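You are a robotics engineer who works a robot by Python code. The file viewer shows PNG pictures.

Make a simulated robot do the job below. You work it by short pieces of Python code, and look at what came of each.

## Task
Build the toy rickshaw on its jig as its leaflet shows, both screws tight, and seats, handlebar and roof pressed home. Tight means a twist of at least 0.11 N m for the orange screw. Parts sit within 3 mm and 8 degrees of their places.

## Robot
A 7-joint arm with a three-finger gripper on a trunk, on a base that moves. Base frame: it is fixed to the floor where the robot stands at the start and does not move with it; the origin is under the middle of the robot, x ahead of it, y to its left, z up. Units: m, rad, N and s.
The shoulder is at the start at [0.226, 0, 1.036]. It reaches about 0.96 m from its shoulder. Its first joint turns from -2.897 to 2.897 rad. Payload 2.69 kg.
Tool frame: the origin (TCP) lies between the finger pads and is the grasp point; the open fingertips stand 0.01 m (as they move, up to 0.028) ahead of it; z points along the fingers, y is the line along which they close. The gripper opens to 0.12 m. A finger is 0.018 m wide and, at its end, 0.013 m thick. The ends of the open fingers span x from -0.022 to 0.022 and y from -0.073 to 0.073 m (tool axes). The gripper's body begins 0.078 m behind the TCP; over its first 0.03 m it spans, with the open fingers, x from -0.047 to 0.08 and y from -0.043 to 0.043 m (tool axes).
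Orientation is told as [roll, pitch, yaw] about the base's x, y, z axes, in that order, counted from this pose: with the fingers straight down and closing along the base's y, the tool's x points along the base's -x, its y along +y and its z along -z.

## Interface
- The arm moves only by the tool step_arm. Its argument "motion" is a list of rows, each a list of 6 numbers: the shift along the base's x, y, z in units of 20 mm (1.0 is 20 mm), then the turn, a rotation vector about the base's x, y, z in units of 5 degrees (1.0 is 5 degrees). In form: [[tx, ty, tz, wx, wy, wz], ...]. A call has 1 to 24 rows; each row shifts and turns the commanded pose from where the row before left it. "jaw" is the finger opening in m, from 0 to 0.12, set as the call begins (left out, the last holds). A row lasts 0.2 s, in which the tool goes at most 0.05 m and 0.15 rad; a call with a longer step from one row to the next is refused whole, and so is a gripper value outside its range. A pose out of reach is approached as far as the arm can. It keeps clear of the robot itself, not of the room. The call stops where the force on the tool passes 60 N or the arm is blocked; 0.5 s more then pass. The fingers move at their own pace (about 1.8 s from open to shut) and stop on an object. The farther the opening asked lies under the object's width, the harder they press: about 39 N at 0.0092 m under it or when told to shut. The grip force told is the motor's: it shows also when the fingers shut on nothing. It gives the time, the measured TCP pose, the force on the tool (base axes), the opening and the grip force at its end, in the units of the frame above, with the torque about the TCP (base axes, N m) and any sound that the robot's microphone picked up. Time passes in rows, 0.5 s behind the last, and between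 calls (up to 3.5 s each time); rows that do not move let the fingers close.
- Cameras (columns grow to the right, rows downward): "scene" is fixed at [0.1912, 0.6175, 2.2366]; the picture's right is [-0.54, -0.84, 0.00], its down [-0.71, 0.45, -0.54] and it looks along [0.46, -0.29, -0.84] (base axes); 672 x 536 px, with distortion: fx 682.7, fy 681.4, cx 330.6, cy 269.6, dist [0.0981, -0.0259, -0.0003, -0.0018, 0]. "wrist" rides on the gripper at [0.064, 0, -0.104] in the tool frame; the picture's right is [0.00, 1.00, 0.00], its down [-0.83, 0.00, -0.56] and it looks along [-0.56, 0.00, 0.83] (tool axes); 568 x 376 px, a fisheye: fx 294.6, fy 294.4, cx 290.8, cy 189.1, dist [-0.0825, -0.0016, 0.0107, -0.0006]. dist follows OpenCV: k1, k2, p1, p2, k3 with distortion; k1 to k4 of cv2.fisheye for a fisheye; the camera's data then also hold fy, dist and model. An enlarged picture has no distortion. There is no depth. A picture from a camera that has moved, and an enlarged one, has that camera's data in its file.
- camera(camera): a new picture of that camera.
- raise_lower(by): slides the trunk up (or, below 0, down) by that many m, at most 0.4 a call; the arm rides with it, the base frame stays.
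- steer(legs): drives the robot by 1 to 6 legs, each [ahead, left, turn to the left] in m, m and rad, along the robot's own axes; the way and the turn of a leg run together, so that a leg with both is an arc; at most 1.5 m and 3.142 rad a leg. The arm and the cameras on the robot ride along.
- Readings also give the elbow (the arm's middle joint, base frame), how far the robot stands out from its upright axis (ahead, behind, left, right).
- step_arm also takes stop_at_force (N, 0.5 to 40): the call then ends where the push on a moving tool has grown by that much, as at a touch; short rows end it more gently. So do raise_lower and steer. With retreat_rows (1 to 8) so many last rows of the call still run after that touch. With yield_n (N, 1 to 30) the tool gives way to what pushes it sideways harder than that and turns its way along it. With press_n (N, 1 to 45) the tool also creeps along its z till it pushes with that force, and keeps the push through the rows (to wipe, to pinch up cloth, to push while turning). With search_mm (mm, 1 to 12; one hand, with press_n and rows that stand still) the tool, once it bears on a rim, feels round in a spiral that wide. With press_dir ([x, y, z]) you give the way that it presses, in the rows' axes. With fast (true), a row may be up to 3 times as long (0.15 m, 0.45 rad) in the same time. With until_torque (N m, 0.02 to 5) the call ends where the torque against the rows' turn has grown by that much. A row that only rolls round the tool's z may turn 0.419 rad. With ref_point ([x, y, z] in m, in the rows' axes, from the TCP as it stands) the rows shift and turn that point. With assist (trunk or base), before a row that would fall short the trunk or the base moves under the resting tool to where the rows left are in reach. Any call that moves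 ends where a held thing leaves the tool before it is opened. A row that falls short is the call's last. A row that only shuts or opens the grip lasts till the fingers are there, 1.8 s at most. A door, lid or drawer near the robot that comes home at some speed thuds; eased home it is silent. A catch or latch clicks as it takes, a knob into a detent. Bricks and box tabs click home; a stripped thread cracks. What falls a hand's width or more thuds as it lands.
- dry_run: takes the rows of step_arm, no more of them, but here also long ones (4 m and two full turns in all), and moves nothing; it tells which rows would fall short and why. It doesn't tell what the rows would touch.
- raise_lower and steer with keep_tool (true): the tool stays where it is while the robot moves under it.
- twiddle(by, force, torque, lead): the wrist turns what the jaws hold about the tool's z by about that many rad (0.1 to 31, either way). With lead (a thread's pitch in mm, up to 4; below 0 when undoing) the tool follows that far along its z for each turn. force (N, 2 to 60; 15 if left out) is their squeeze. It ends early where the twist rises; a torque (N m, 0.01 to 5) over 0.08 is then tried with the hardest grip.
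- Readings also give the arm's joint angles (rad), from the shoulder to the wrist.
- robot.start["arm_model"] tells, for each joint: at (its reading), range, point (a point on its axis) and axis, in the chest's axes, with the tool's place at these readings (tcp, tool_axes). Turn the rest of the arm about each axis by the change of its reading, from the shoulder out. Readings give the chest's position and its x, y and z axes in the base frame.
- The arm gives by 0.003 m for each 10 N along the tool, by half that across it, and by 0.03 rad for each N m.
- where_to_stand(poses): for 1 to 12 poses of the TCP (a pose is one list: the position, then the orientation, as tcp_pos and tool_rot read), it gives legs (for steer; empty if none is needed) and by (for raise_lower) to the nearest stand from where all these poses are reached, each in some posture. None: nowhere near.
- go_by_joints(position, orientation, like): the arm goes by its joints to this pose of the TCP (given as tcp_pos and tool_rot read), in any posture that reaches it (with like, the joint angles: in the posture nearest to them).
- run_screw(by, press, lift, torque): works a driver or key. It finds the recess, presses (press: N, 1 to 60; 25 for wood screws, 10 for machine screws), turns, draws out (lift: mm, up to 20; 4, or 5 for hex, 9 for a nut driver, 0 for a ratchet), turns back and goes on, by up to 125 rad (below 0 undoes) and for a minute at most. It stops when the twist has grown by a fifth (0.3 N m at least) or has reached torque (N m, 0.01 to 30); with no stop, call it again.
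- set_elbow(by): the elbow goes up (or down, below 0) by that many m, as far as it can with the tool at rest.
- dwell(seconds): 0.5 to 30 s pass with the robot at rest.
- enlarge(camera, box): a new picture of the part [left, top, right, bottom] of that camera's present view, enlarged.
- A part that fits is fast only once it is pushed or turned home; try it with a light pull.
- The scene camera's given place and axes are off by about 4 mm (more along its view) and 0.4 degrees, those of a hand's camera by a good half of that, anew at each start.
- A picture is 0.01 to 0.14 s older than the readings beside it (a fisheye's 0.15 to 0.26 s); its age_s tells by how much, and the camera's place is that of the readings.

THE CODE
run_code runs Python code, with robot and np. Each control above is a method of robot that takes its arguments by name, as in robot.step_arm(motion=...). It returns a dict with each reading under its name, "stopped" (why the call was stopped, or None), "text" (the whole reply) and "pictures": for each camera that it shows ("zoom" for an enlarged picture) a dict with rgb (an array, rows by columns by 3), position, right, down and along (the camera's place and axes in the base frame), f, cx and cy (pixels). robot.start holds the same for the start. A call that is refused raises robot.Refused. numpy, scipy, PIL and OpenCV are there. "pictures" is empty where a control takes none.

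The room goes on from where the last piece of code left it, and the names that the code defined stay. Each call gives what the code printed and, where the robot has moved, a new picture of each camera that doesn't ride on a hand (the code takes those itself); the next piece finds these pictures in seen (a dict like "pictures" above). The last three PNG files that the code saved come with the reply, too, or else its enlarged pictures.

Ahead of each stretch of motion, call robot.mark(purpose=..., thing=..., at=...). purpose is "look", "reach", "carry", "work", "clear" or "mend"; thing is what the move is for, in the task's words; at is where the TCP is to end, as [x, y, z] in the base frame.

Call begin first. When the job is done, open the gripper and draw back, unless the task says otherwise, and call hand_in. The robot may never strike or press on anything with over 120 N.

Request:
begin()

```text
The code runs in /workdir/runs/start0.
t: 0.0
tcp_pos: [0.4888, 0.34, 0.9994]
tool_rot: [0.001, -0.001, 0.0]
force: [0.2, 0.0, 0.9]
moment: [0.01, -0.01, -0.01]
finger_gap: 0.1201
grip_force: 0.0
joint angles: [-1.861, 1.696, 1.129, 1.909, -1.85, -1.937, -0.127]
elbow: [0.1545, 0.3505, 1.0949]
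trunk travel left (down, up): [-0.613, 0.0]
robot x, y, heading: [-0.0014, -0.0, 0.004]
stands out: [0.536, 0.306, 0.423, 0.306]
chest position: [0.1267, 0.001, 1.0368]
chest axes: [[1.0, 0.0, 0.0], [0.0, 1.0, 0.0], [0.0, 0.0, 1.0]]
at 0 s; pictures: scene
```

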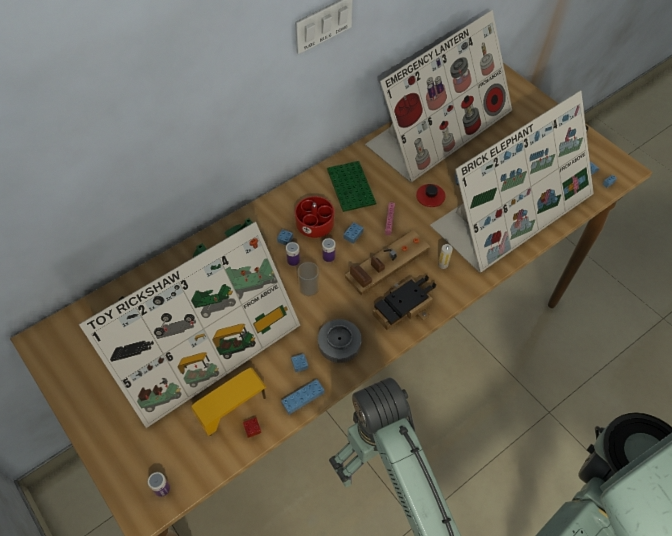

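```python
from PIL import Image
import cv2
print(robot.start.keys())
print(robot.start['text'])
print(robot.start['arm_model'])
def zoom(cam, box, name=None):
    r = robot.enlarge(camera=cam, box=box)
    p = r['pictures']['zoom']
    if name: Image.fromarray(p['rgb']).save(name)
    return p
p=zoom('scene',[70,210,310,440],'a.png'); print(p['rgb'].shape, {k:v for k,v in p.items() if k!='rgb'})
p=zoom('scene',[330,215,460,345],'b.png')
p=zoom('scene',[170,180,330,300],'c.png')
```

```text
dict_keys(['stopped', 'text', 't', 'tcp_pos', 'tool_rot', 'force', 'moment', 'finger_gap', 'grip_force', 'joint angles', 'elbow', 'trunk travel left (down, up)', 'robot x, y, heading', 'stands out', 'chest position', 'chest axes', 'pictures', 'arm_model'])
t: 0.0
tcp_pos: [0.4888, 0.34, 0.9994]
tool_rot: [0.001, -0.001, 0.0]
force: [0.2, 0.0, 0.9]
moment: [0.01, -0.01, -0.01]
finger_gap: 0.1201
grip_force: 0.0
joint angles: [-1.861, 1.696, 1.129, 1.909, -1.85, -1.937, -0.127]
elbow: [0.1545, 0.3505, 1.0949]
trunk travel left (down, up): [-0.613, 0.0]
robot x, y, heading: [-0.0014, -0.0, 0.004]
stands out: [0.536, 0.306, 0.423, 0.306]
chest position: [0.1267, 0.001, 1.0368]
chest axes: [[1.0, 0.0, 0.0], [0.0, 1.0, 0.0], [0.0, 0.0, 1.0]]
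{'at': [-1.86104, 1.69576, 1.1301, 1.90904, -1.85075, -1.93714, -0.12811], 'range': [[-2.86234, 2.86234], [-1.15192, 2.16421], [-2.56563, 2.56563], [0.03491, 2.56563], [-2.86234, 2.86234], [-2.00713, 2.00713], [-3.00197, 3.00197]], 'point': [[0.1, 0.0, 0.1], [0.1, 0.0, 0.0], [0.0693, 0.1027, 0.0135], [0.0289, 0.3496, 0.0598], [0.1365, 0.3699, 0.1101], [0.3632, 0.3407, 0.1978], [0.3631, 0.3407, 0.1278]], 'axis': [[0.0, 0.0, -1.0], [0.9582, 0.2862, 0.0], [-0.2839, 0.9507, 0.1246], [0.3765, 0.2301, -0.8974], [0.9261, -0.1194, 0.3579], [-0.1279, -0.9918, 0.0], [-0.0003, 0.0001, -1.0]], 'slides': [False, False, False, False, False, False, False], 'tcp': [0.3631, 0.3407, -0.0376], 'tool_axes': [[-1.0, 0.0002, 0.0003], [0.0002, 1.0, 0.0001], [-0.0003, 0.0001, -1.0]]}
(538, 672, 3) {'position': array([0.1912, 0.6175, 2.2366]), 'right': array([-0.538 , -0.8429,  0.    ]), 'down': array([-0.7069,  0.4512, -0.5447]), 'along': array([ 0.4591, -0.2931, -0.8386]), 'f': 1600.0, 'cx': 660.5, 'cy': 139.8, 'age_s': 0.037}
at 0 s; pictures: a.png, b.png, c.png
```

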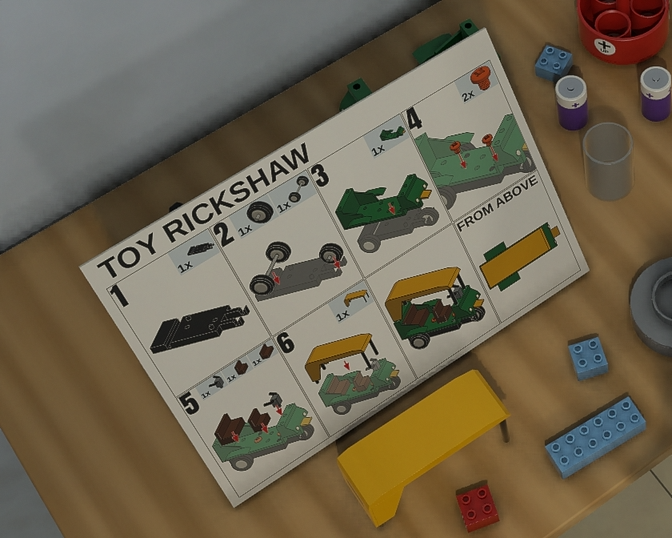

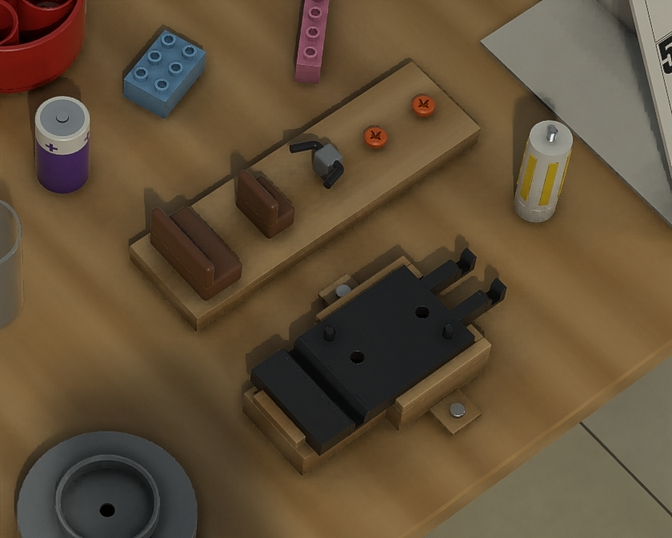

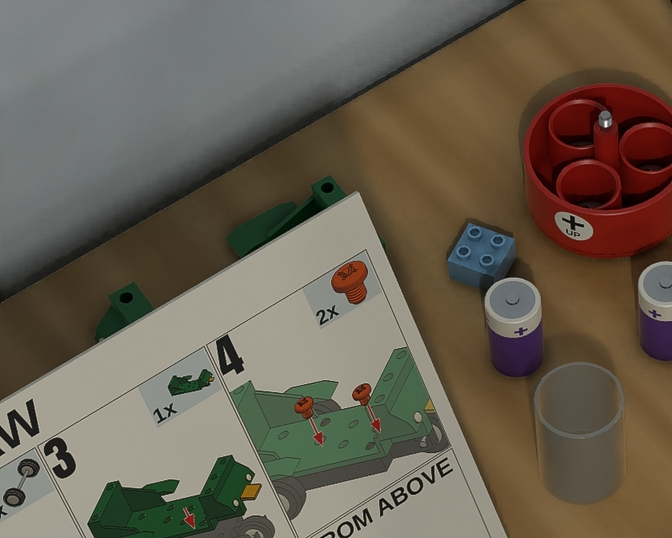

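```python
p=zoom('scene',[95,280,205,370],'a.png')
p=zoom('scene',[180,230,290,320],'b.png')
p=zoom('scene',[120,340,230,430],'c.png')
```

```text
at 0 s; pictures: a.png, b.png, c.png
```

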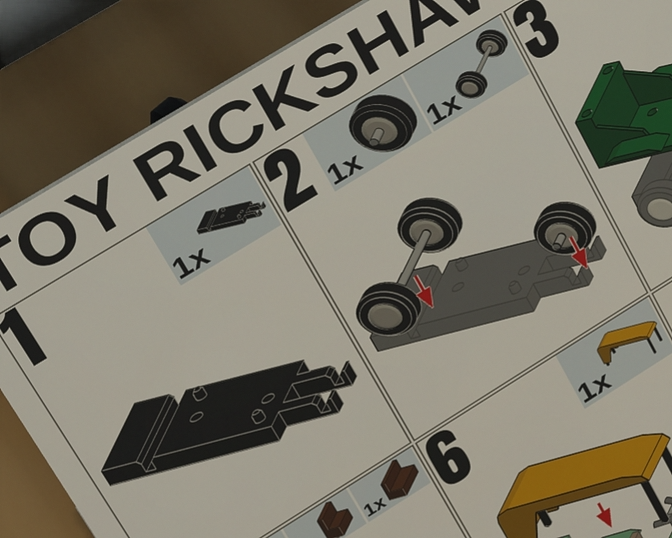

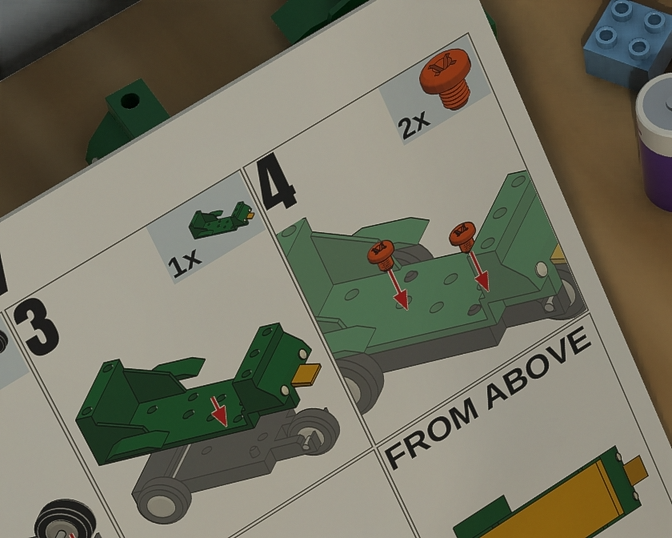

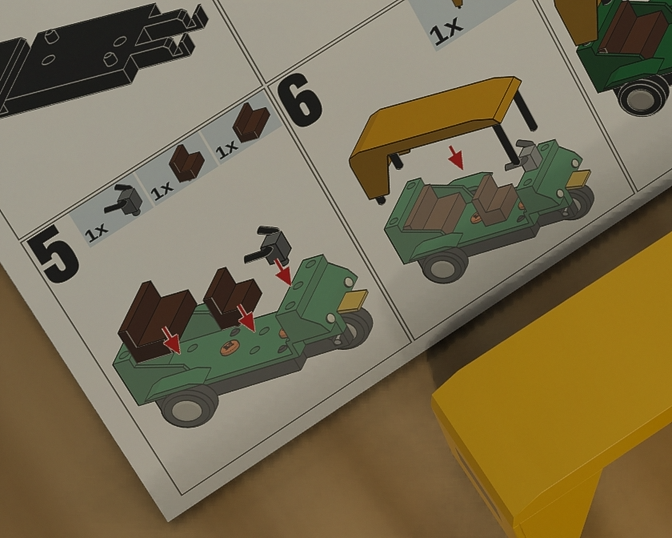

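```python
p=zoom('scene',[200,285,310,375],'a.png')
r=robot.camera(camera='wrist'); p=r['pictures']['wrist']; Image.fromarray(p['rgb']).save('b.png'); print({k:v for k,v in p.items() if k!='rgb'})
p=zoom('scene',[175,355,285,445],'c.png')
print({k:v for k,v in robot.start['pictures']['scene'].items() if k!='rgb'})
```

```text
{'position': array([0.4254, 0.3395, 1.1035]), 'right': array([-0.0047,  1.    ,  0.    ]), 'down': array([0.8314, 0.0039, 0.5556]), 'along': array([ 0.5556,  0.0026, -0.8314]), 'f': 294.6, 'cx': 290.8, 'cy': 189.1, 'fy': 294.4, 'dist': array([-0.0825, -0.0016,  0.0107, -0.0006]), 'model': 'fisheye', 'age_s': 0.194}
{'position': array([0.1912, 0.6175, 2.2366]), 'right': array([-0.538 , -0.8429,  0.    ]), 'down': array([-0.7069,  0.4512, -0.5447]), 'along': array([ 0.4591, -0.2931, -0.8386]), 'f': 682.7, 'cx': 330.6, 'cy': 269.6, 'fy': 681.4, 'dist': array([ 0.0981, -0.0259, -0.0003, -0.0018,  0.    ]), 'model': 'radial', 'age_s': 0.037}
at 0 s; pictures: a.png, b.png, c.png
```

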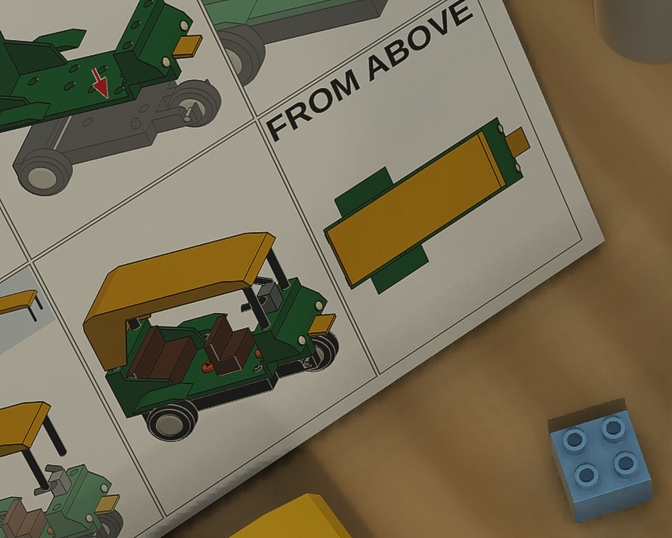

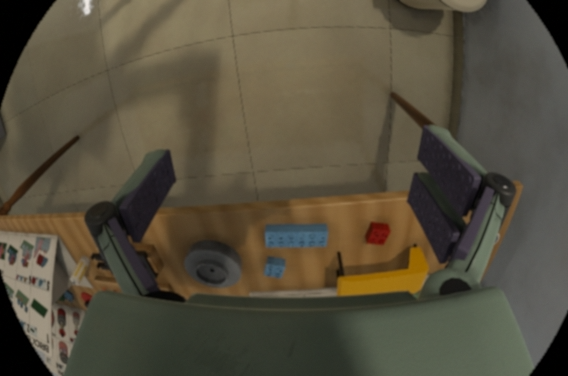

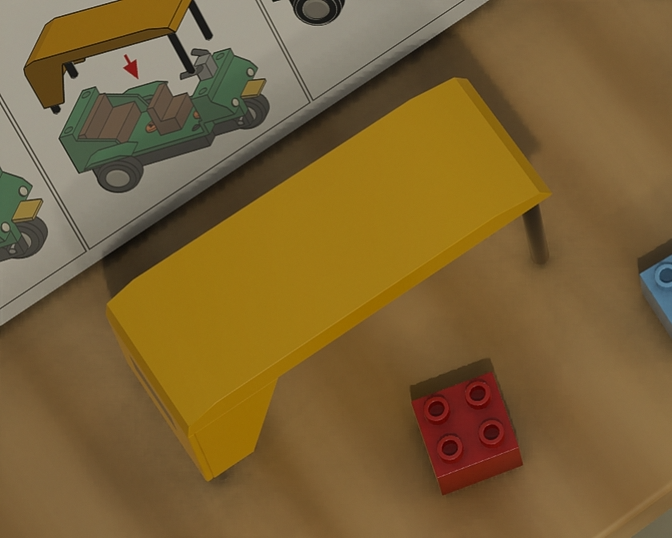

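```python
import pickle, os
np.set_printoptions(precision=4, suppress=True, linewidth=150)
def Rcam(p): return np.array([p['right'],p['down'],p['along']],float)
def ray(p,u,v):
    K=np.array([[p['f'],0,p['cx']],[0,p.get('fy',p['f']),p['cy']],[0,0,1.]])
    pt=np.array([[[u,v]]],float)
    m=p.get('model')
    if m=='fisheye': n=cv2.fisheye.undistortPoints(pt,K,np.array(p['dist'],float))[0,0]
    elif m=='radial': n=cv2.undistortPoints(pt,K,np.array(p['dist'],float))[0,0]
    else: n=np.array([(u-p['cx'])/K[0,0],(v-p['cy'])/K[1,1]])
    d=Rcam(p).T@np.array([n[0],n[1],1.]); return np.array(p['position'],float), d/np.linalg.norm(d)
def proj(p,X):
    X=np.atleast_2d(np.array(X,float)); c=(X-p['position'])@Rcam(p).T
    K=np.array([[p['f'],0,p['cx']],[0,p.get('fy',p['f']),p['cy']],[0,0,1.]])
    m=p.get('model')
    if m=='fisheye': o=cv2.fisheye.projectPoints(c[None],np.zeros(3),np.zeros(3),K,np.array(p['dist'],float))[0][0]
    elif m=='radial': o=cv2.projectPoints(c,np.zeros(3),np.zeros(3),K,np.array(p['dist'],float))[0][:,0]
    else: o=np.stack([c[:,0]/c[:,2]*K[0,0]+K[0,2],c[:,1]/c[:,2]*K[1,1]+K[1,2]],1)
    return o
def onz(p,u,v,z):
    o,d=ray(p,u,v); return o+d*(z-o[2])/d[2]
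def tri(obs):
    A=np.zeros((3,3)); b=np.zeros(3); rs=[]
    for p,u,v in obs:
        o,d=ray(p,u,v); M=np.eye(3)-np.outer(d,d); A+=M; b+=M@o; rs.append((o,M))
    X=np.linalg.solve(A,b); return X,[float(np.linalg.norm(M@(X-o))) for o,M in rs]
S_roof=p
W0=zoom('wrist',[240,200,440,310],'a.png')
S1=zoom('scene',[230,340,340,450],'b.png')
print(W0['rgb'].shape)
```

```text
(568, 568, 3)
at 0 s; pictures: a.png, b.png
```

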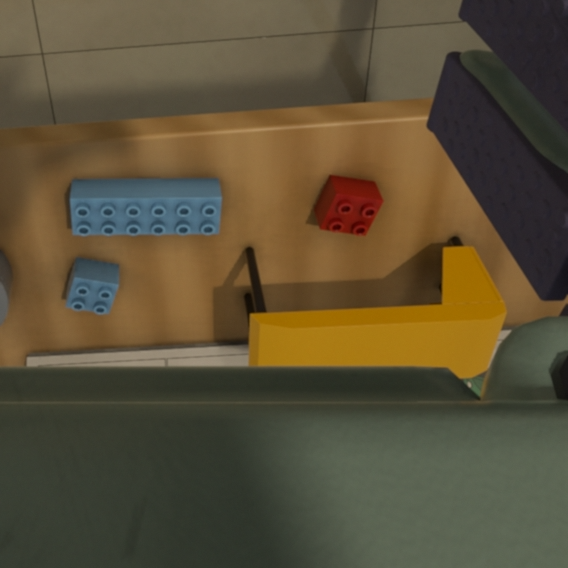

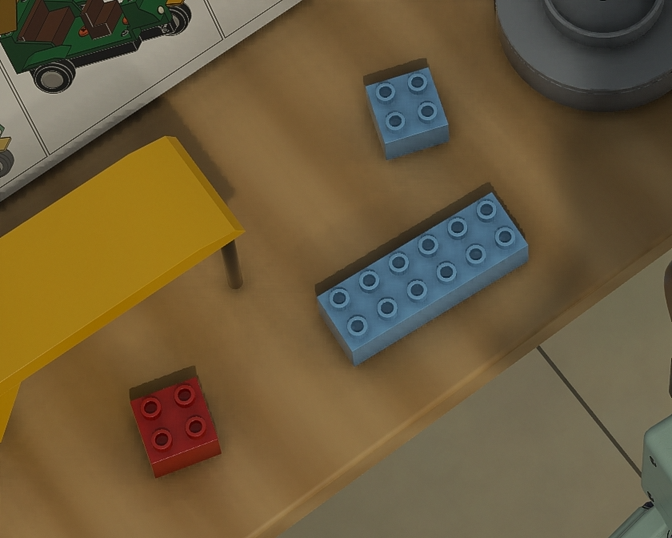

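```python
for a,b in [((208,210),(357,326)),((82,212),(505,236)),((207,229),(339,298)),((83,229),(486,209)),((345,208),(196,426)),((368,212),(162,438)),((249,249),(236,287))]:
    print(tri([(W0,*a),(S1,*b)]))
S=robot.start['pictures']['scene']
```

```text
(array([0.7264, 0.3864, 0.7844]), [0.0022510707063284913, 0.0022510707063282814])
(array([0.7274, 0.3073, 0.7852]), [0.003082886953463524, 0.003082886953463436])
(array([0.7423, 0.3867, 0.7847]), [0.002382999908045262, 0.0023829999080452143])
(array([0.7446, 0.3071, 0.7825]), [0.0031545367000516073, 0.003154536700051526])
(array([0.7239, 0.4711, 0.785 ]), [0.0020816168881250723, 0.0020816168881251174])
(array([0.7276, 0.4864, 0.7844]), [0.00184830096841338, 0.0018483009684134423])
(array([0.7808, 0.4204, 0.7644]), [0.0017157782639755223, 0.0017157782639755097])
at 0 s; pictures: none, as the robot has not moved
```

```python
zt=0.76
for n,(u,v,z) in dict(tblNL=(143,536,zt),tblFL=(11,337,zt),tblNR=(652,174,zt),tblFR=(505,64,zt),leafBL=(146,427,zt),leafBR=(300,325,zt),jig=(404,303,0.79),tray1=(361,293,zt),tray2=(430,246,zt),grey=(340,340,.79),glass=(308,290,zt),led=(443,266,zt),eleBL=(481,272,zt),eleBR=(593,193,zt),elefoot=(431,223,zt),lanBL=(411,181,zt),red=(314,222,zt),batt=(159,490,zt),green1=(200,248,0.81),green2=(248,221,.81),blk=(138,294,0.8)).items():
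    print(n,onz(S,u,v,z))
# leaflet top corners: y the same as bottom corners
for (ub,vb),(ut,vt) in [((146,427),(80,324)),((300,325),(257,222)),((481,272),(456,169))]:
    B=onz(S,ub,vb,zt)
    for z in (0.88,0.92,0.96,1.0): print(B,onz(S,ut,vt,z))
# top-down rectified map
def ortho(p,x0,x1,y0,y1,z,res):
    xs=np.arange(x1,x0,-res); ys=np.arange(y1,y0,-res)
    Y,X=np.meshgrid(ys,xs); P=np.stack([X.ravel(),Y.ravel(),np.full(X.size,z)],1)
    uv=proj(p,P).reshape(X.shape+(2,)).astype(np.float32)
    return cv2.remap(p['rgb'],uv[...,0],uv[...,1],cv2.INTER_CUBIC)
Image.fromarray(ortho(S,0.5,1.3,-0.6,0.85,zt,0.0013)).save('a.png')
zoom('scene',[90,230,220,330],'b.png');
zoom('scene',[400,40,672,280],'c.png');
```

```text
tblNL [0.6607 0.7673 0.76  ]
tblFL [1.2463 0.8435 0.76  ]
tblNR [ 0.7862 -0.8222  0.76  ]
tblFR [ 1.3563 -0.7796  0.76  ]
leafBL [0.868  0.6708 0.76  ]
leafBR [0.9033 0.2517 0.76  ]
jig [0.8042 0.013  0.79  ]
tray1 [0.8989 0.0747 0.76  ]
tray2 [ 0.9213 -0.1593  0.76  ]
grey [0.8035 0.2002 0.79  ]
glass [0.9784 0.1828 0.76  ]
led [ 0.8527 -0.1493  0.76  ]
eleBL [ 0.7859 -0.2197  0.76  ]
eleBR [ 0.8236 -0.6406  0.76  ]
elefoot [ 0.9804 -0.2072  0.76  ]
lanBL [ 1.1286 -0.249   0.76  ]
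red [1.1531 0.0566 0.76  ]
batt [0.7266 0.7034 0.76  ]
green1 [1.2052 0.3625 0.81  ]
green2 [1.2155 0.2189 0.81  ]
blk [1.1697 0.5481 0.8   ]
[0.868  0.6708 0.76  ] [1.1115 0.6903 0.88  ]
[0.868  0.6708 0.76  ] [1.0844 0.6881 0.92  ]
[0.868  0.6708 0.76  ] [1.0573 0.686  0.96  ]
[0.868  0.6708 0.76  ] [1.0301 0.6839 1.    ]
[0.9033 0.2517 0.76  ] [1.1507 0.2212 0.88  ]
[0.9033 0.2517 0.76  ] [1.1224 0.2329 0.92  ]
[0.9033 0.2517 0.76  ] [1.0941 0.2446 0.96  ]
[0.9033 0.2517 0.76  ] [1.0658 0.2562 1.    ]
[ 0.7859 -0.2197  0.76  ] [ 1.022  -0.3009  0.88  ]
[ 0.7859 -0.2197  0.76  ] [ 0.9975 -0.2739  0.92  ]
[ 0.7859 -0.2197  0.76  ] [ 0.973  -0.2468  0.96  ]
[ 0.7859 -0.2197  0.76  ] [ 0.9485 -0.2197  1.    ]
at 0 s; pictures: a.png, b.png, c.png
```

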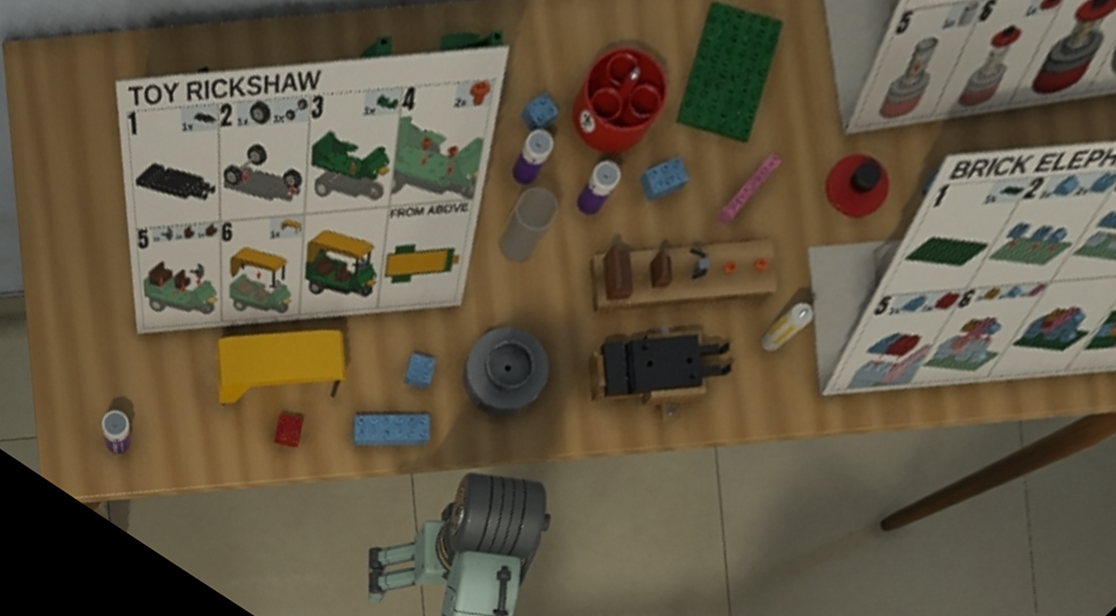

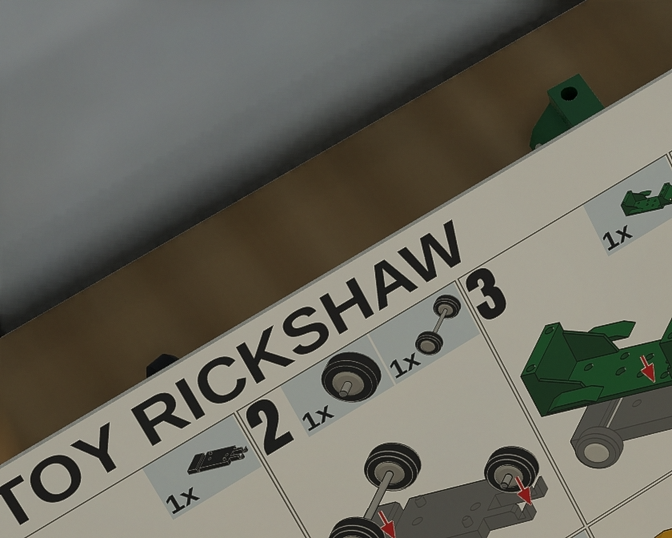

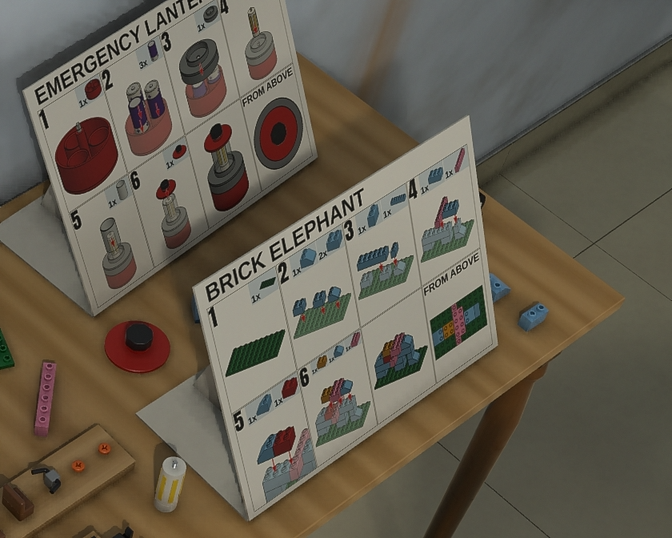

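```python
zoom('scene',[555,100,635,190],'a.png');
zoom('scene',[110,270,170,320],'b.png');
zoom('scene',[310,360,490,536],'c.png');
```

```text
at 0 s; pictures: a.png, b.png, c.png
```

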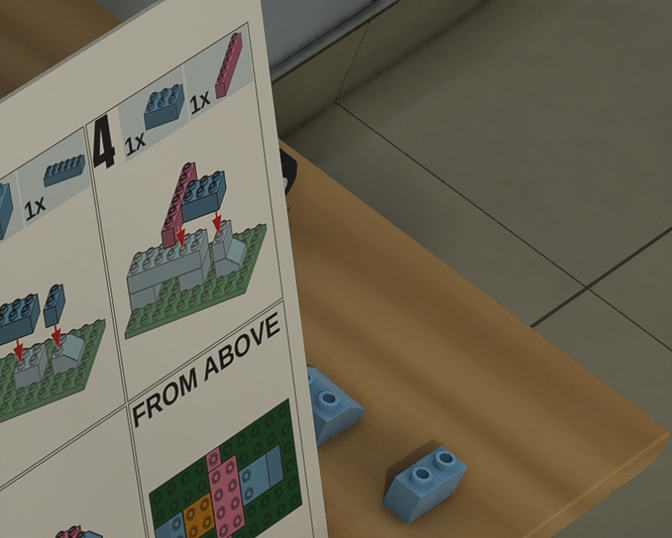

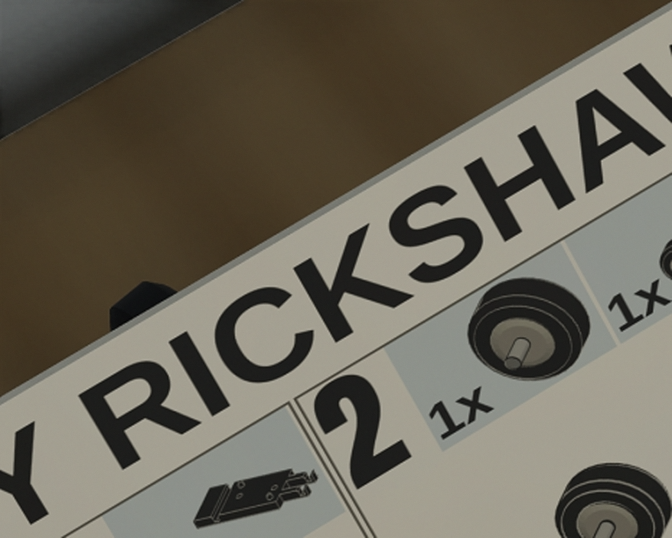

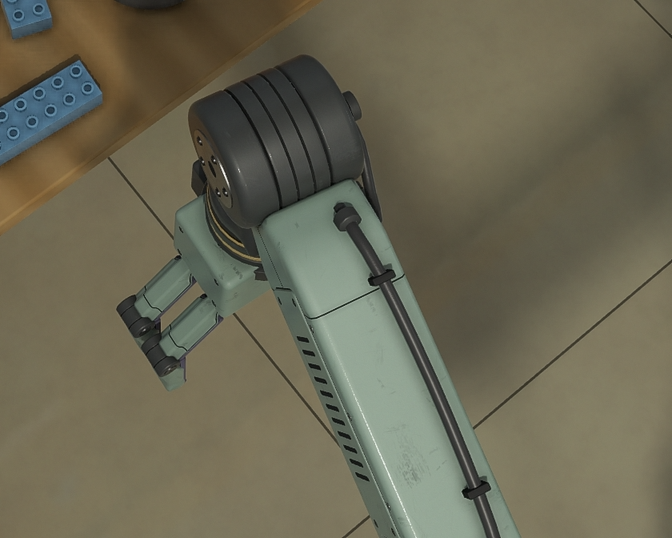

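```python
from scipy.spatial.transform import Rotation as Rot, Slerp
from scipy.optimize import least_squares
pz=zoom('scene',[555,100,635,190])
for z in (0.77,0.78,0.8): print('wheel',onz(pz,288,175,z))
print('ele TR',onz(S,582,91,1.0),'ele TL',onz(S,456,169,1.0),'lan TL',onz(S,379,75,1.0),'lan TR',onz(S,492,10,1.0),'lanBR',onz(S,513,112,zt))
pz=zoom('scene',[110,270,170,320])
for z in (0.85,0.88,0.91,0.94): print('drv',onz(pz,143,312,z))
AM=robot.start['arm_model']
A_at=np.array(AM['at']);A_p=np.array(AM['point']);A_a=np.array(AM['axis']);A_a/=np.linalg.norm(A_a,axis=1)[:,None];A_rng=np.array(AM['range'])
R0=np.diag([-1.,1,-1])
def toolR(rpy): return Rot.from_euler('xyz',rpy).as_matrix()@R0
def rpyof(R): return Rot.from_matrix(R@R0.T).as_euler('xyz')
def fk(q,cp=np.zeros(3),cR=np.eye(3)):
    R=np.eye(3);t=np.zeros(3);pts=[]
    for i in range(7):
        pts.append(R@A_p[i]+t)
        Ri=Rot.from_rotvec(A_a[i]*(q[i]-A_at[i])).as_matrix(); ti=A_p[i]-Ri@A_p[i]
        t=R@ti+t; R=R@Ri
    return cR@(R@np.array(AM['tcp'])+t)+cp, cR@R@np.array(AM['tool_axes']).T, np.array(pts)@cR.T+cp
print(fk(np.zeros(7)))
print(robot.where_to_stand(poses=[[1.05,-0.76,0.78,0,0,0]])['text'])
print(robot.where_to_stand(poses=[[1.18,0.29,0.79,0,0,1.65],[0.8,0.01,0.8,0,0,1.65]])['text'])
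zoom('scene',[520,390,672,536],'a.png');
```

```text
wheel [ 1.0039 -0.7849  0.77  ]
wheel [ 0.9984 -0.7754  0.78  ]
wheel [ 0.9873 -0.7562  0.8   ]
ele TR [ 0.9815 -0.6483  1.    ] ele TL [ 0.9485 -0.2197  1.    ] lan TL [ 1.3142 -0.2505  1.    ] lan TR [ 1.3574 -0.6649  1.    ] lanBR [ 1.1808 -0.6633  0.76  ]
drv [1.1429 0.5875 0.85  ]
drv [1.1223 0.5882 0.88  ]
drv [1.1017 0.5888 0.91  ]
drv [1.0811 0.5895 0.94  ]
(array([ 0.1001, -0.0001, -0.9555]), array([[-1., -0., -0.],
       [-0.,  1.,  0.],
       [ 0.,  0., -1.]]), array([[ 0.1   ,  0.    ,  0.1   ],
       [ 0.1   ,  0.    ,  0.    ],
       [ 0.1   ,  0.    , -0.108 ],
       [ 0.1353, -0.    , -0.36  ],
       [ 0.1001, -0.0001, -0.4752],
       [ 0.1001, -0.0001, -0.7201],
       [ 0.1001, -0.0001, -0.7901]]))
legs: [[0.375, -0.45, 0.0]]
by: 0.0
legs: [[0.375, 0.225, 0.0]]
by: 0.0
at 0 s; pictures: scene, a.png
```

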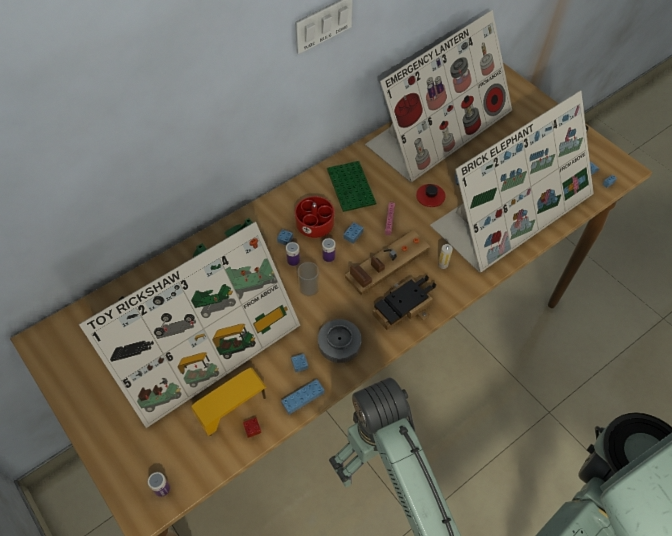

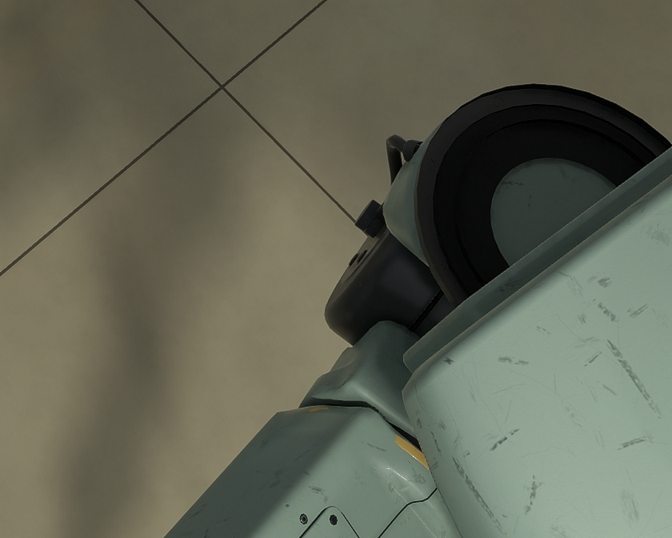

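```python
st=dict(robot.start)
LOG=[]
def upd(r,show=True):
    for k,v in r.items():
        if k not in('pictures',): st[k]=v
    LOG.append({k:v for k,v in r.items() if k!='pictures'})
    if show: print(r['text'])
    return r
def P(): return np.array(st['tcp_pos'],float)
def Rt(): return toolR(st['tool_rot'])
def yawR(y): return toolR([0,0,y])
def mkpath(pts,rad=0.05,n=400):
    # polyline with rounded corners
    pts=[np.array(x,float) for x in pts]; out=[pts[0]]
    for i in range(1,len(pts)-1):
        a,b,c=pts[i-1],pts[i],pts[i+1]; la=np.linalg.norm(b-a); lc=np.linalg.norm(c-b)
        ra=min(rad,la*(0.9 if i==1 else 0.5)); rc=min(rad,lc*(0.9 if i==len(pts)-2 else 0.5))
        s=b+(a-b)/la*ra; e=b+(c-b)/lc*rc
        for t in np.linspace(0,1,20): out.append((1-t)**2*s+2*t*(1-t)*b+t*t*e)
    out.append(pts[-1]); out=np.array(out)
    d=np.r_[0,np.cumsum(np.linalg.norm(np.diff(out,axis=0),axis=1))]
    return out,d
def plan(way,R1=None,rad=0.05,vmax=0.04,wmax=0.13,rspan=(0,1),p0=None,Ra=None,nmin=2):
    p0=P() if p0 is None else p0; Ra=Rt() if Ra is None else Ra
    if R1 is None: R1=Ra
    way=np.atleast_2d(np.array(way,float))
    pts,d=mkpath([p0]+list(way),rad); L=d[-1]
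    rv=Rot.from_matrix(R1@Ra.T).as_rotvec()
    for n in range(nmin,200):
        k=max(1,min(3,n//3)); w=np.array([min(1,(i+1)/(k+1),(n-i)/(k+1)) for i in range(n)]); s=np.r_[0,np.cumsum(w)]/w.sum()
        X=np.stack([np.interp(s*L,d,pts[:,j]) for j in range(3)],1)
        a=np.clip((s-rspan[0])/(rspan[1]-rspan[0]),0,1)
        dX=np.diff(X,axis=0); dA=np.diff(a)[:,None]*rv
        if np.linalg.norm(dX,axis=1).max()<=vmax and np.linalg.norm(dA,axis=1).max()<=wmax: break
    return np.hstack([dX/0.02,dA/np.radians(5)]).tolist()
def run(rows,show=True,**kw):
    for i in range(0,len(rows),24):
        r=upd(robot.step_arm(motion=rows[i:i+24],**kw),show=False)
        if r['stopped']: break
    if show: print(r['text'])
    return r
def go(way,R1=None,rad=0.05,vmax=0.04,wmax=0.13,rspan=(0,1),show=True,**kw):
    return run(plan(way,R1,rad,vmax,wmax,rspan),show=show,**kw)
def dry(rows):
    rows=np.array(rows)
    while len(rows)>24:
        if len(rows)%2: rows=np.vstack([rows,np.zeros(6)])
        rows=rows[0::2]+rows[1::2]
    r=robot.dry_run(motion=rows.tolist()); print(r['text']); return r
PICS={}
def wpic(key,name='w.png',sc=2):
    p=robot.camera(camera='wrist')['pictures']['wrist']; p['tcp']=P(); p['R']=Rt(); PICS[key]=p
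    if name: Image.fromarray(cv2.resize(p['rgb'],None,fx=sc,fy=sc,interpolation=cv2.INTER_CUBIC)).save(name)
    return p
def zat(cam,X,half,key=None,name=None):
    p=robot.camera(camera=cam)['pictures'][cam]
    u,v=proj(p,X)[0] if len(X)==3 else X
    H,W=p['rgb'].shape[:2]; hv=half if cam=='wrist' else half*0.8
    box=[int(round(max(0,u-half))),int(round(max(0,v-hv))),int(round(min(W,u+half))),int(round(min(H,v+hv)))]
    z=zoom(cam,box,name); z['tcp']=P(); z['R']=Rt(); z['cam']=cam
    if key: PICS[key]=z
    return z
print('leg',onz(S,551,306,0))
rows=plan([[0.76,0.0,1.09]],yawR(0)); print(len(rows)); dry(rows);
```

```text
leg [ 0.8342 -0.7724  0.    ]
15
every row is in reach
at 0 s; pictures: scene
```

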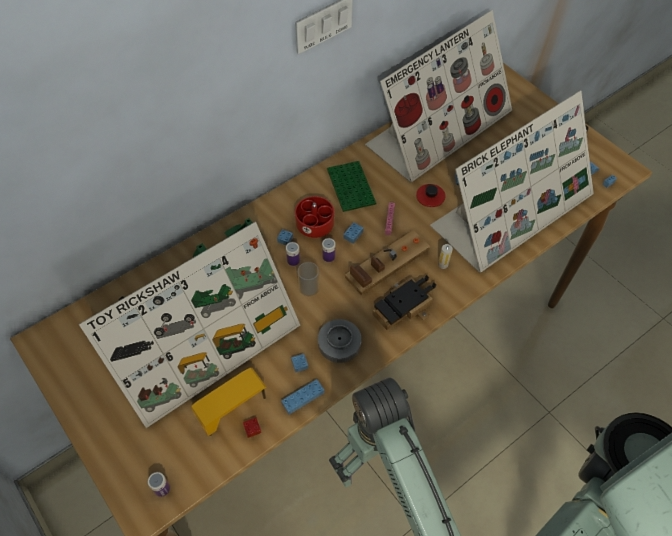

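```python
robot.mark(purpose='reach',thing='wheels',at=[0.72,0.0,1.06])
r=go([[0.72,0.0,1.06]],yawR(0))
wpic('j0','w.png')
zat('wrist',[0.81,0.01,0.79],50,'j0z','a.png');
zat('wrist',[0.93,-0.04,0.79],62,'t0z','b.png');
```

```text
t: 3.3
tcp_pos: [0.7202, 0.0017, 1.0615]
tool_rot: [0.001, 0.001, 0.0]
force: [0.1, 0.2, 0.9]
moment: [-0.02, 0.0, -0.02]
finger_gap: 0.1201
grip_force: 0.0
joint angles: [-0.892, 2.033, 1.333, 1.573, -2.046, -1.784, -0.789]
elbow: [0.4514, 0.2232, 1.2035]
joints allow a turn about the tool's z of: [3.84, -2.269]
trunk travel left (down, up): [-0.613, 0.0]
robot x, y, heading: [-0.0014, -0.0, 0.004]
stands out: [0.772, 0.306, 0.306, 0.306]
chest position: [0.1267, 0.0011, 1.0372]
chest axes: [[1.0, 0.0, 0.0], [0.0, 1.0, -0.0001], [0.0, 0.0001, 1.0]]
at 3 s; pictures: scene, w.png, a.png, b.png
```

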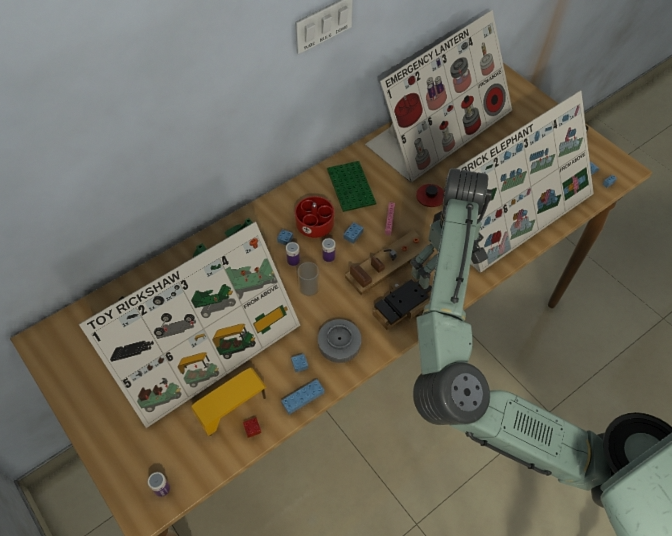

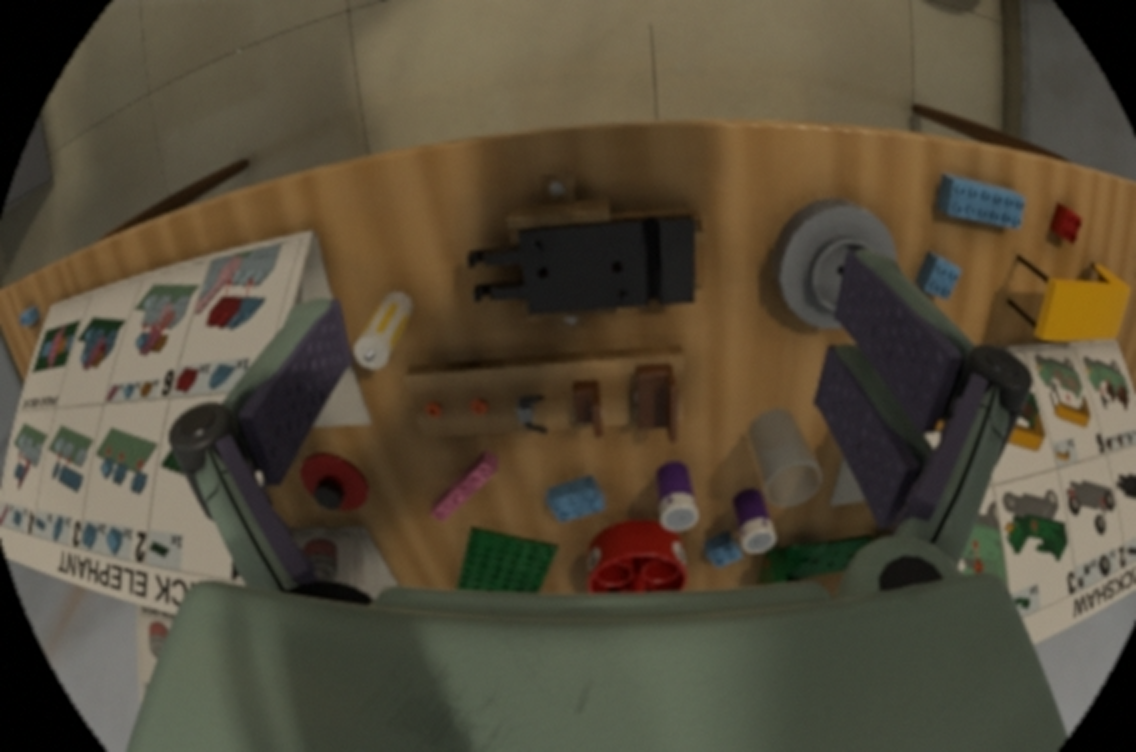

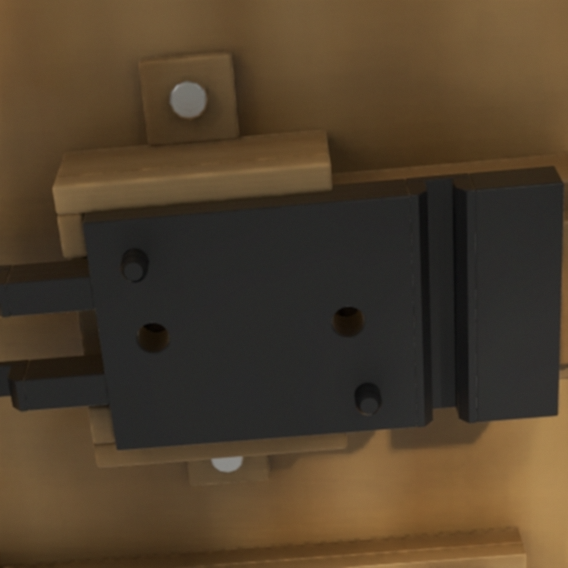

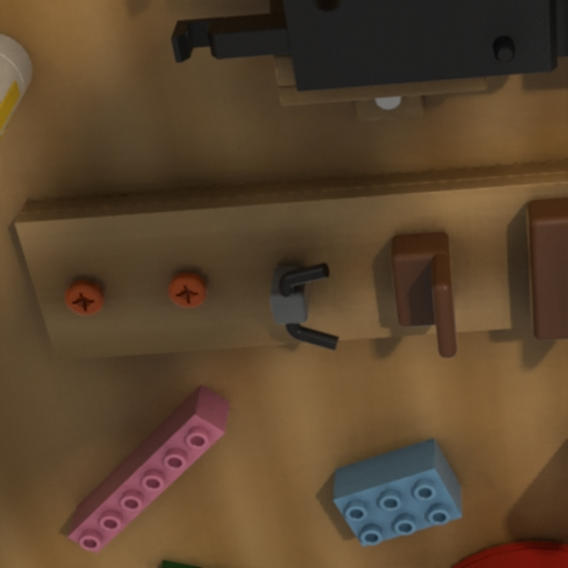

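```python
zat('wrist',[0.81,0.005,0.79],66,'j0all','a.png');
zat('wrist',[0.81,-0.06,0.79],40,'j0fork');
zat('wrist',[0.93,0.03,0.79],50,'t0seat');
zat('wrist',(415,265),50,'b0','b.png');
zat('wrist',(530,150),38,'r0','c.png');
```

```text
at 3 s; pictures: a.png, b.png, c.png
```

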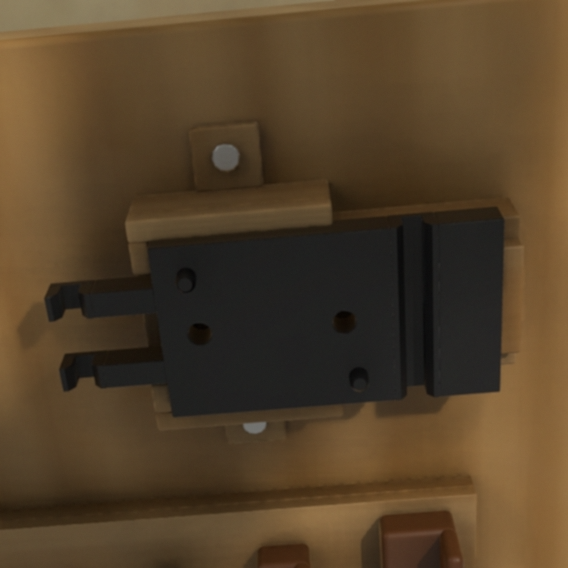

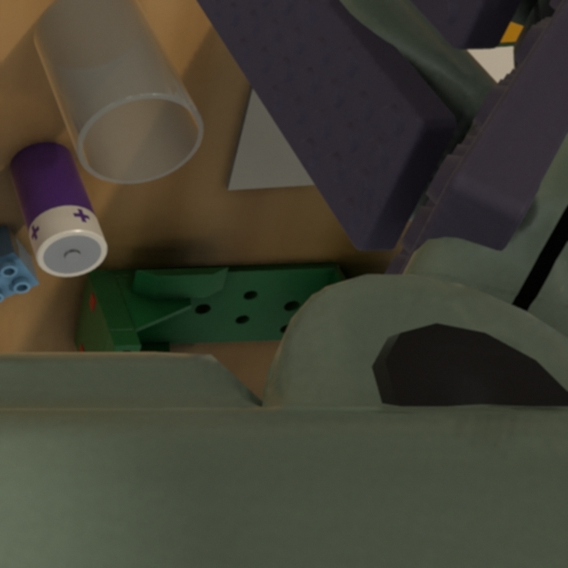

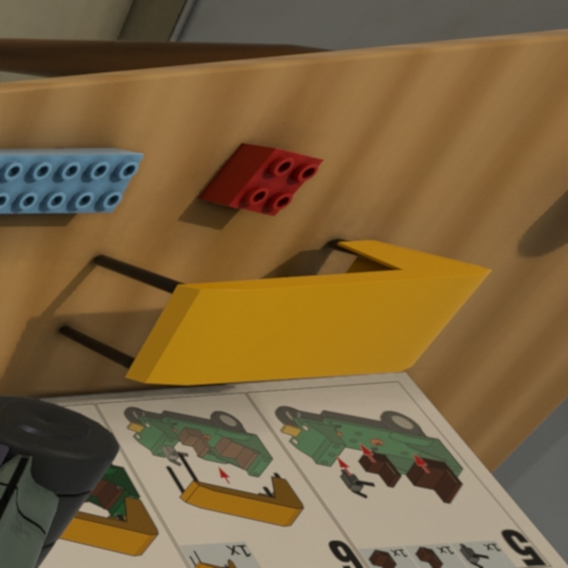

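```python
robot.mark(purpose='reach',thing='wheels',at=[1.02,-0.68,1.06])
r=upd(robot.steer(legs=[[0.30,-0.68,0]]))
wpic('w0','w.png');
```

```text
t: 9.3
tcp_pos: [1.0139, -0.6967, 1.0593]
tool_rot: [0.001, 0.0, -0.011]
force: [0.6, 0.2, 0.1]
moment: [0.03, 0.02, 0.01]
finger_gap: 0.1201
grip_force: 0.0
joint angles: [-0.892, 2.032, 1.333, 1.573, -2.044, -1.784, -0.789]
elbow: [0.7498, -0.4687, 1.2039]
trunk travel left (down, up): [-0.614, 0.0]
robot x, y, heading: [0.2916, -0.6926, -0.012]
stands out: [0.772, 0.306, 0.306, 0.306]
chest position: [0.4179, -0.6924, 1.0371]
chest axes: [[0.9999, -0.0108, -0.0002], [0.0108, 0.9999, 0.0], [0.0002, 0.0, 1.0]]
at 9 s; pictures: scene, w.png
```

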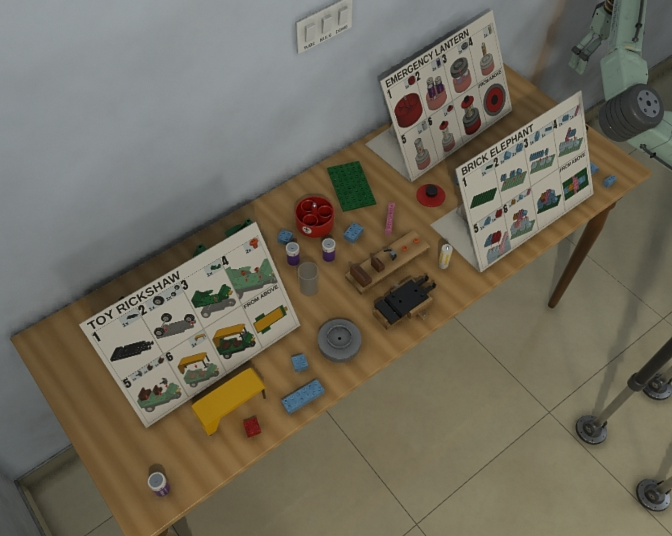

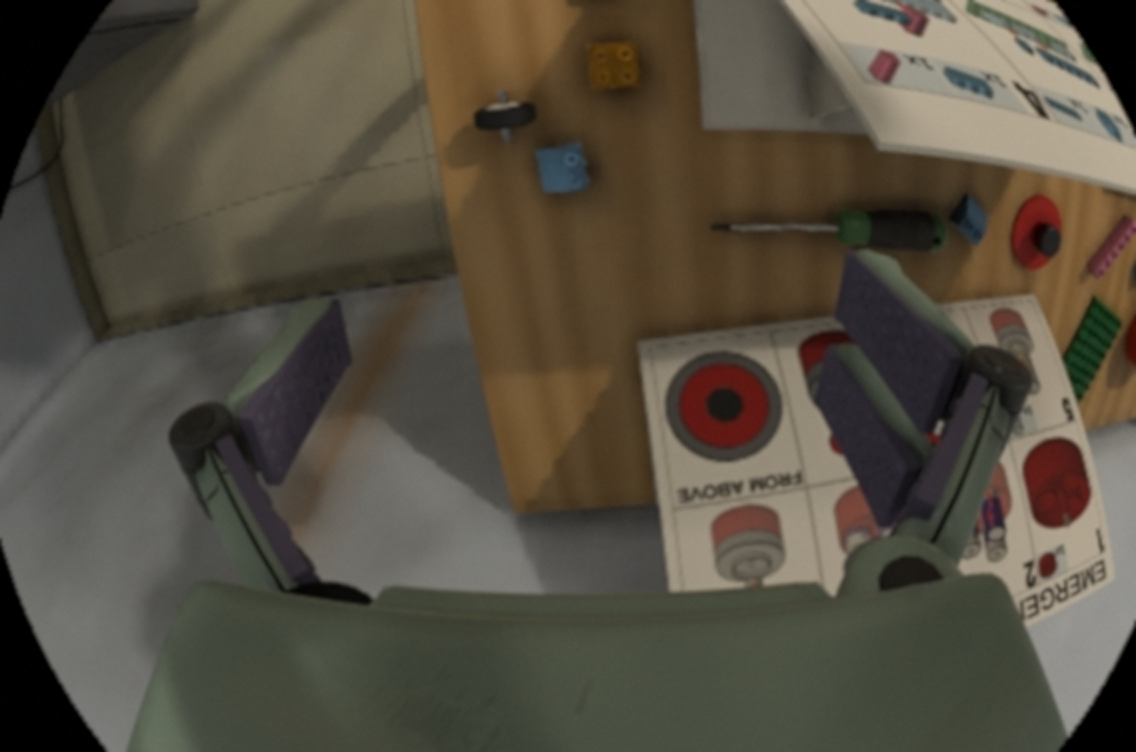

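```python
a=zat('wrist',(258,62),40,'w0z','a.png')
b=zat('wrist',(385,114),38,'d0tip','b.png')
c=zat('wrist',(420,114),70,'d0','c.png')
print('tip',onz(PICS['w0'],356,113,0.765),'end',onz(PICS['w0'],471,116,0.775),'wheel',onz(PICS['w0'],253,57,0.78))
zat('scene',[0.805,0.01,0.79],50,'sj');zat('scene',[0.93,-0.04,0.78],55,'stray');zat('scene',[0.81,0.5,0.8],55,'sroof');zat('scene',[1.2,0.29,0.8],55,'sbody');
```

```text
tip [ 1.0847 -0.6036  0.765 ] end [ 1.0683 -0.4039  0.775 ] wheel [ 1.     -0.7465  0.78  ]
at 9 s; pictures: a.png, b.png, c.png
```

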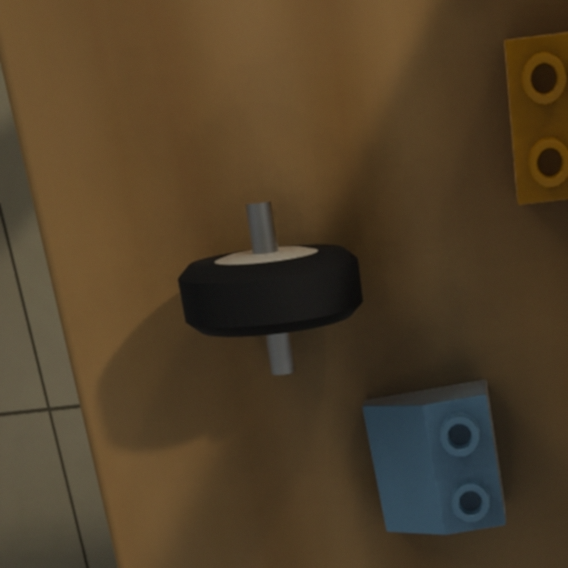

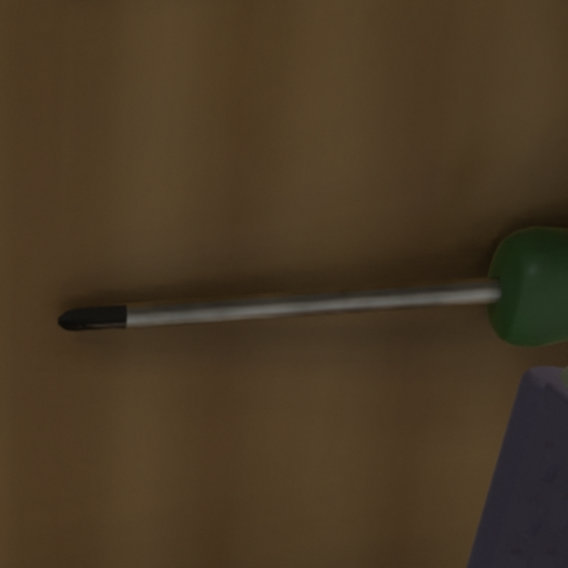

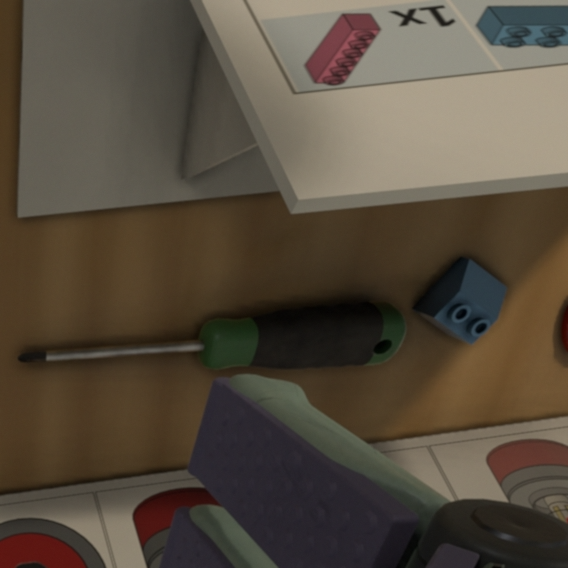

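```python
a=PICS['w0z']
for z in (0.78,):
    e1=onz(a,259,203,z); e2=onz(a,282,373,z); l=onz(a,181,298,z); rr=onz(a,361,280,z)
    print(e1,e2,np.linalg.norm(e1-e2),np.arctan2(*(e2-e1)[1::-1]),(e1+e2)/2,l,rr,np.linalg.norm(l-rr))
fl=zat('wrist',(150,190),56,'fl120','a.png'); fr=zat('wrist',(440,190),72,'fr120','b.png')
Image.fromarray(PICS['sj']['rgb']).save('c.png')
for k in ('j0','w0'):
    p=PICS[k]; print(p['R'].T@(p['position']-p['tcp']), Rcam(p)@p['R'])
```

```text
[ 0.9836 -0.7482  0.78  ] [ 1.019 -0.746  0.78 ] 0.03542663028921905 0.06324951455714514 [ 1.0013 -0.7471  0.78  ] [ 1.0028 -0.7679  0.78  ] [ 0.9993 -0.7263  0.78  ] 0.041796808995472945
[ 0.062   0.0001 -0.1025] [[ 0.0051  1.      0.0013]
 [-0.8318  0.005  -0.5551]
 [-0.5551  0.0017  0.8318]]
[ 0.0635 -0.0009 -0.1041] [[ 0.0045  1.      0.0012]
 [-0.8314  0.0044 -0.5557]
 [-0.5557  0.0015  0.8314]]
at 9 s; pictures: a.png, b.png, c.png
```

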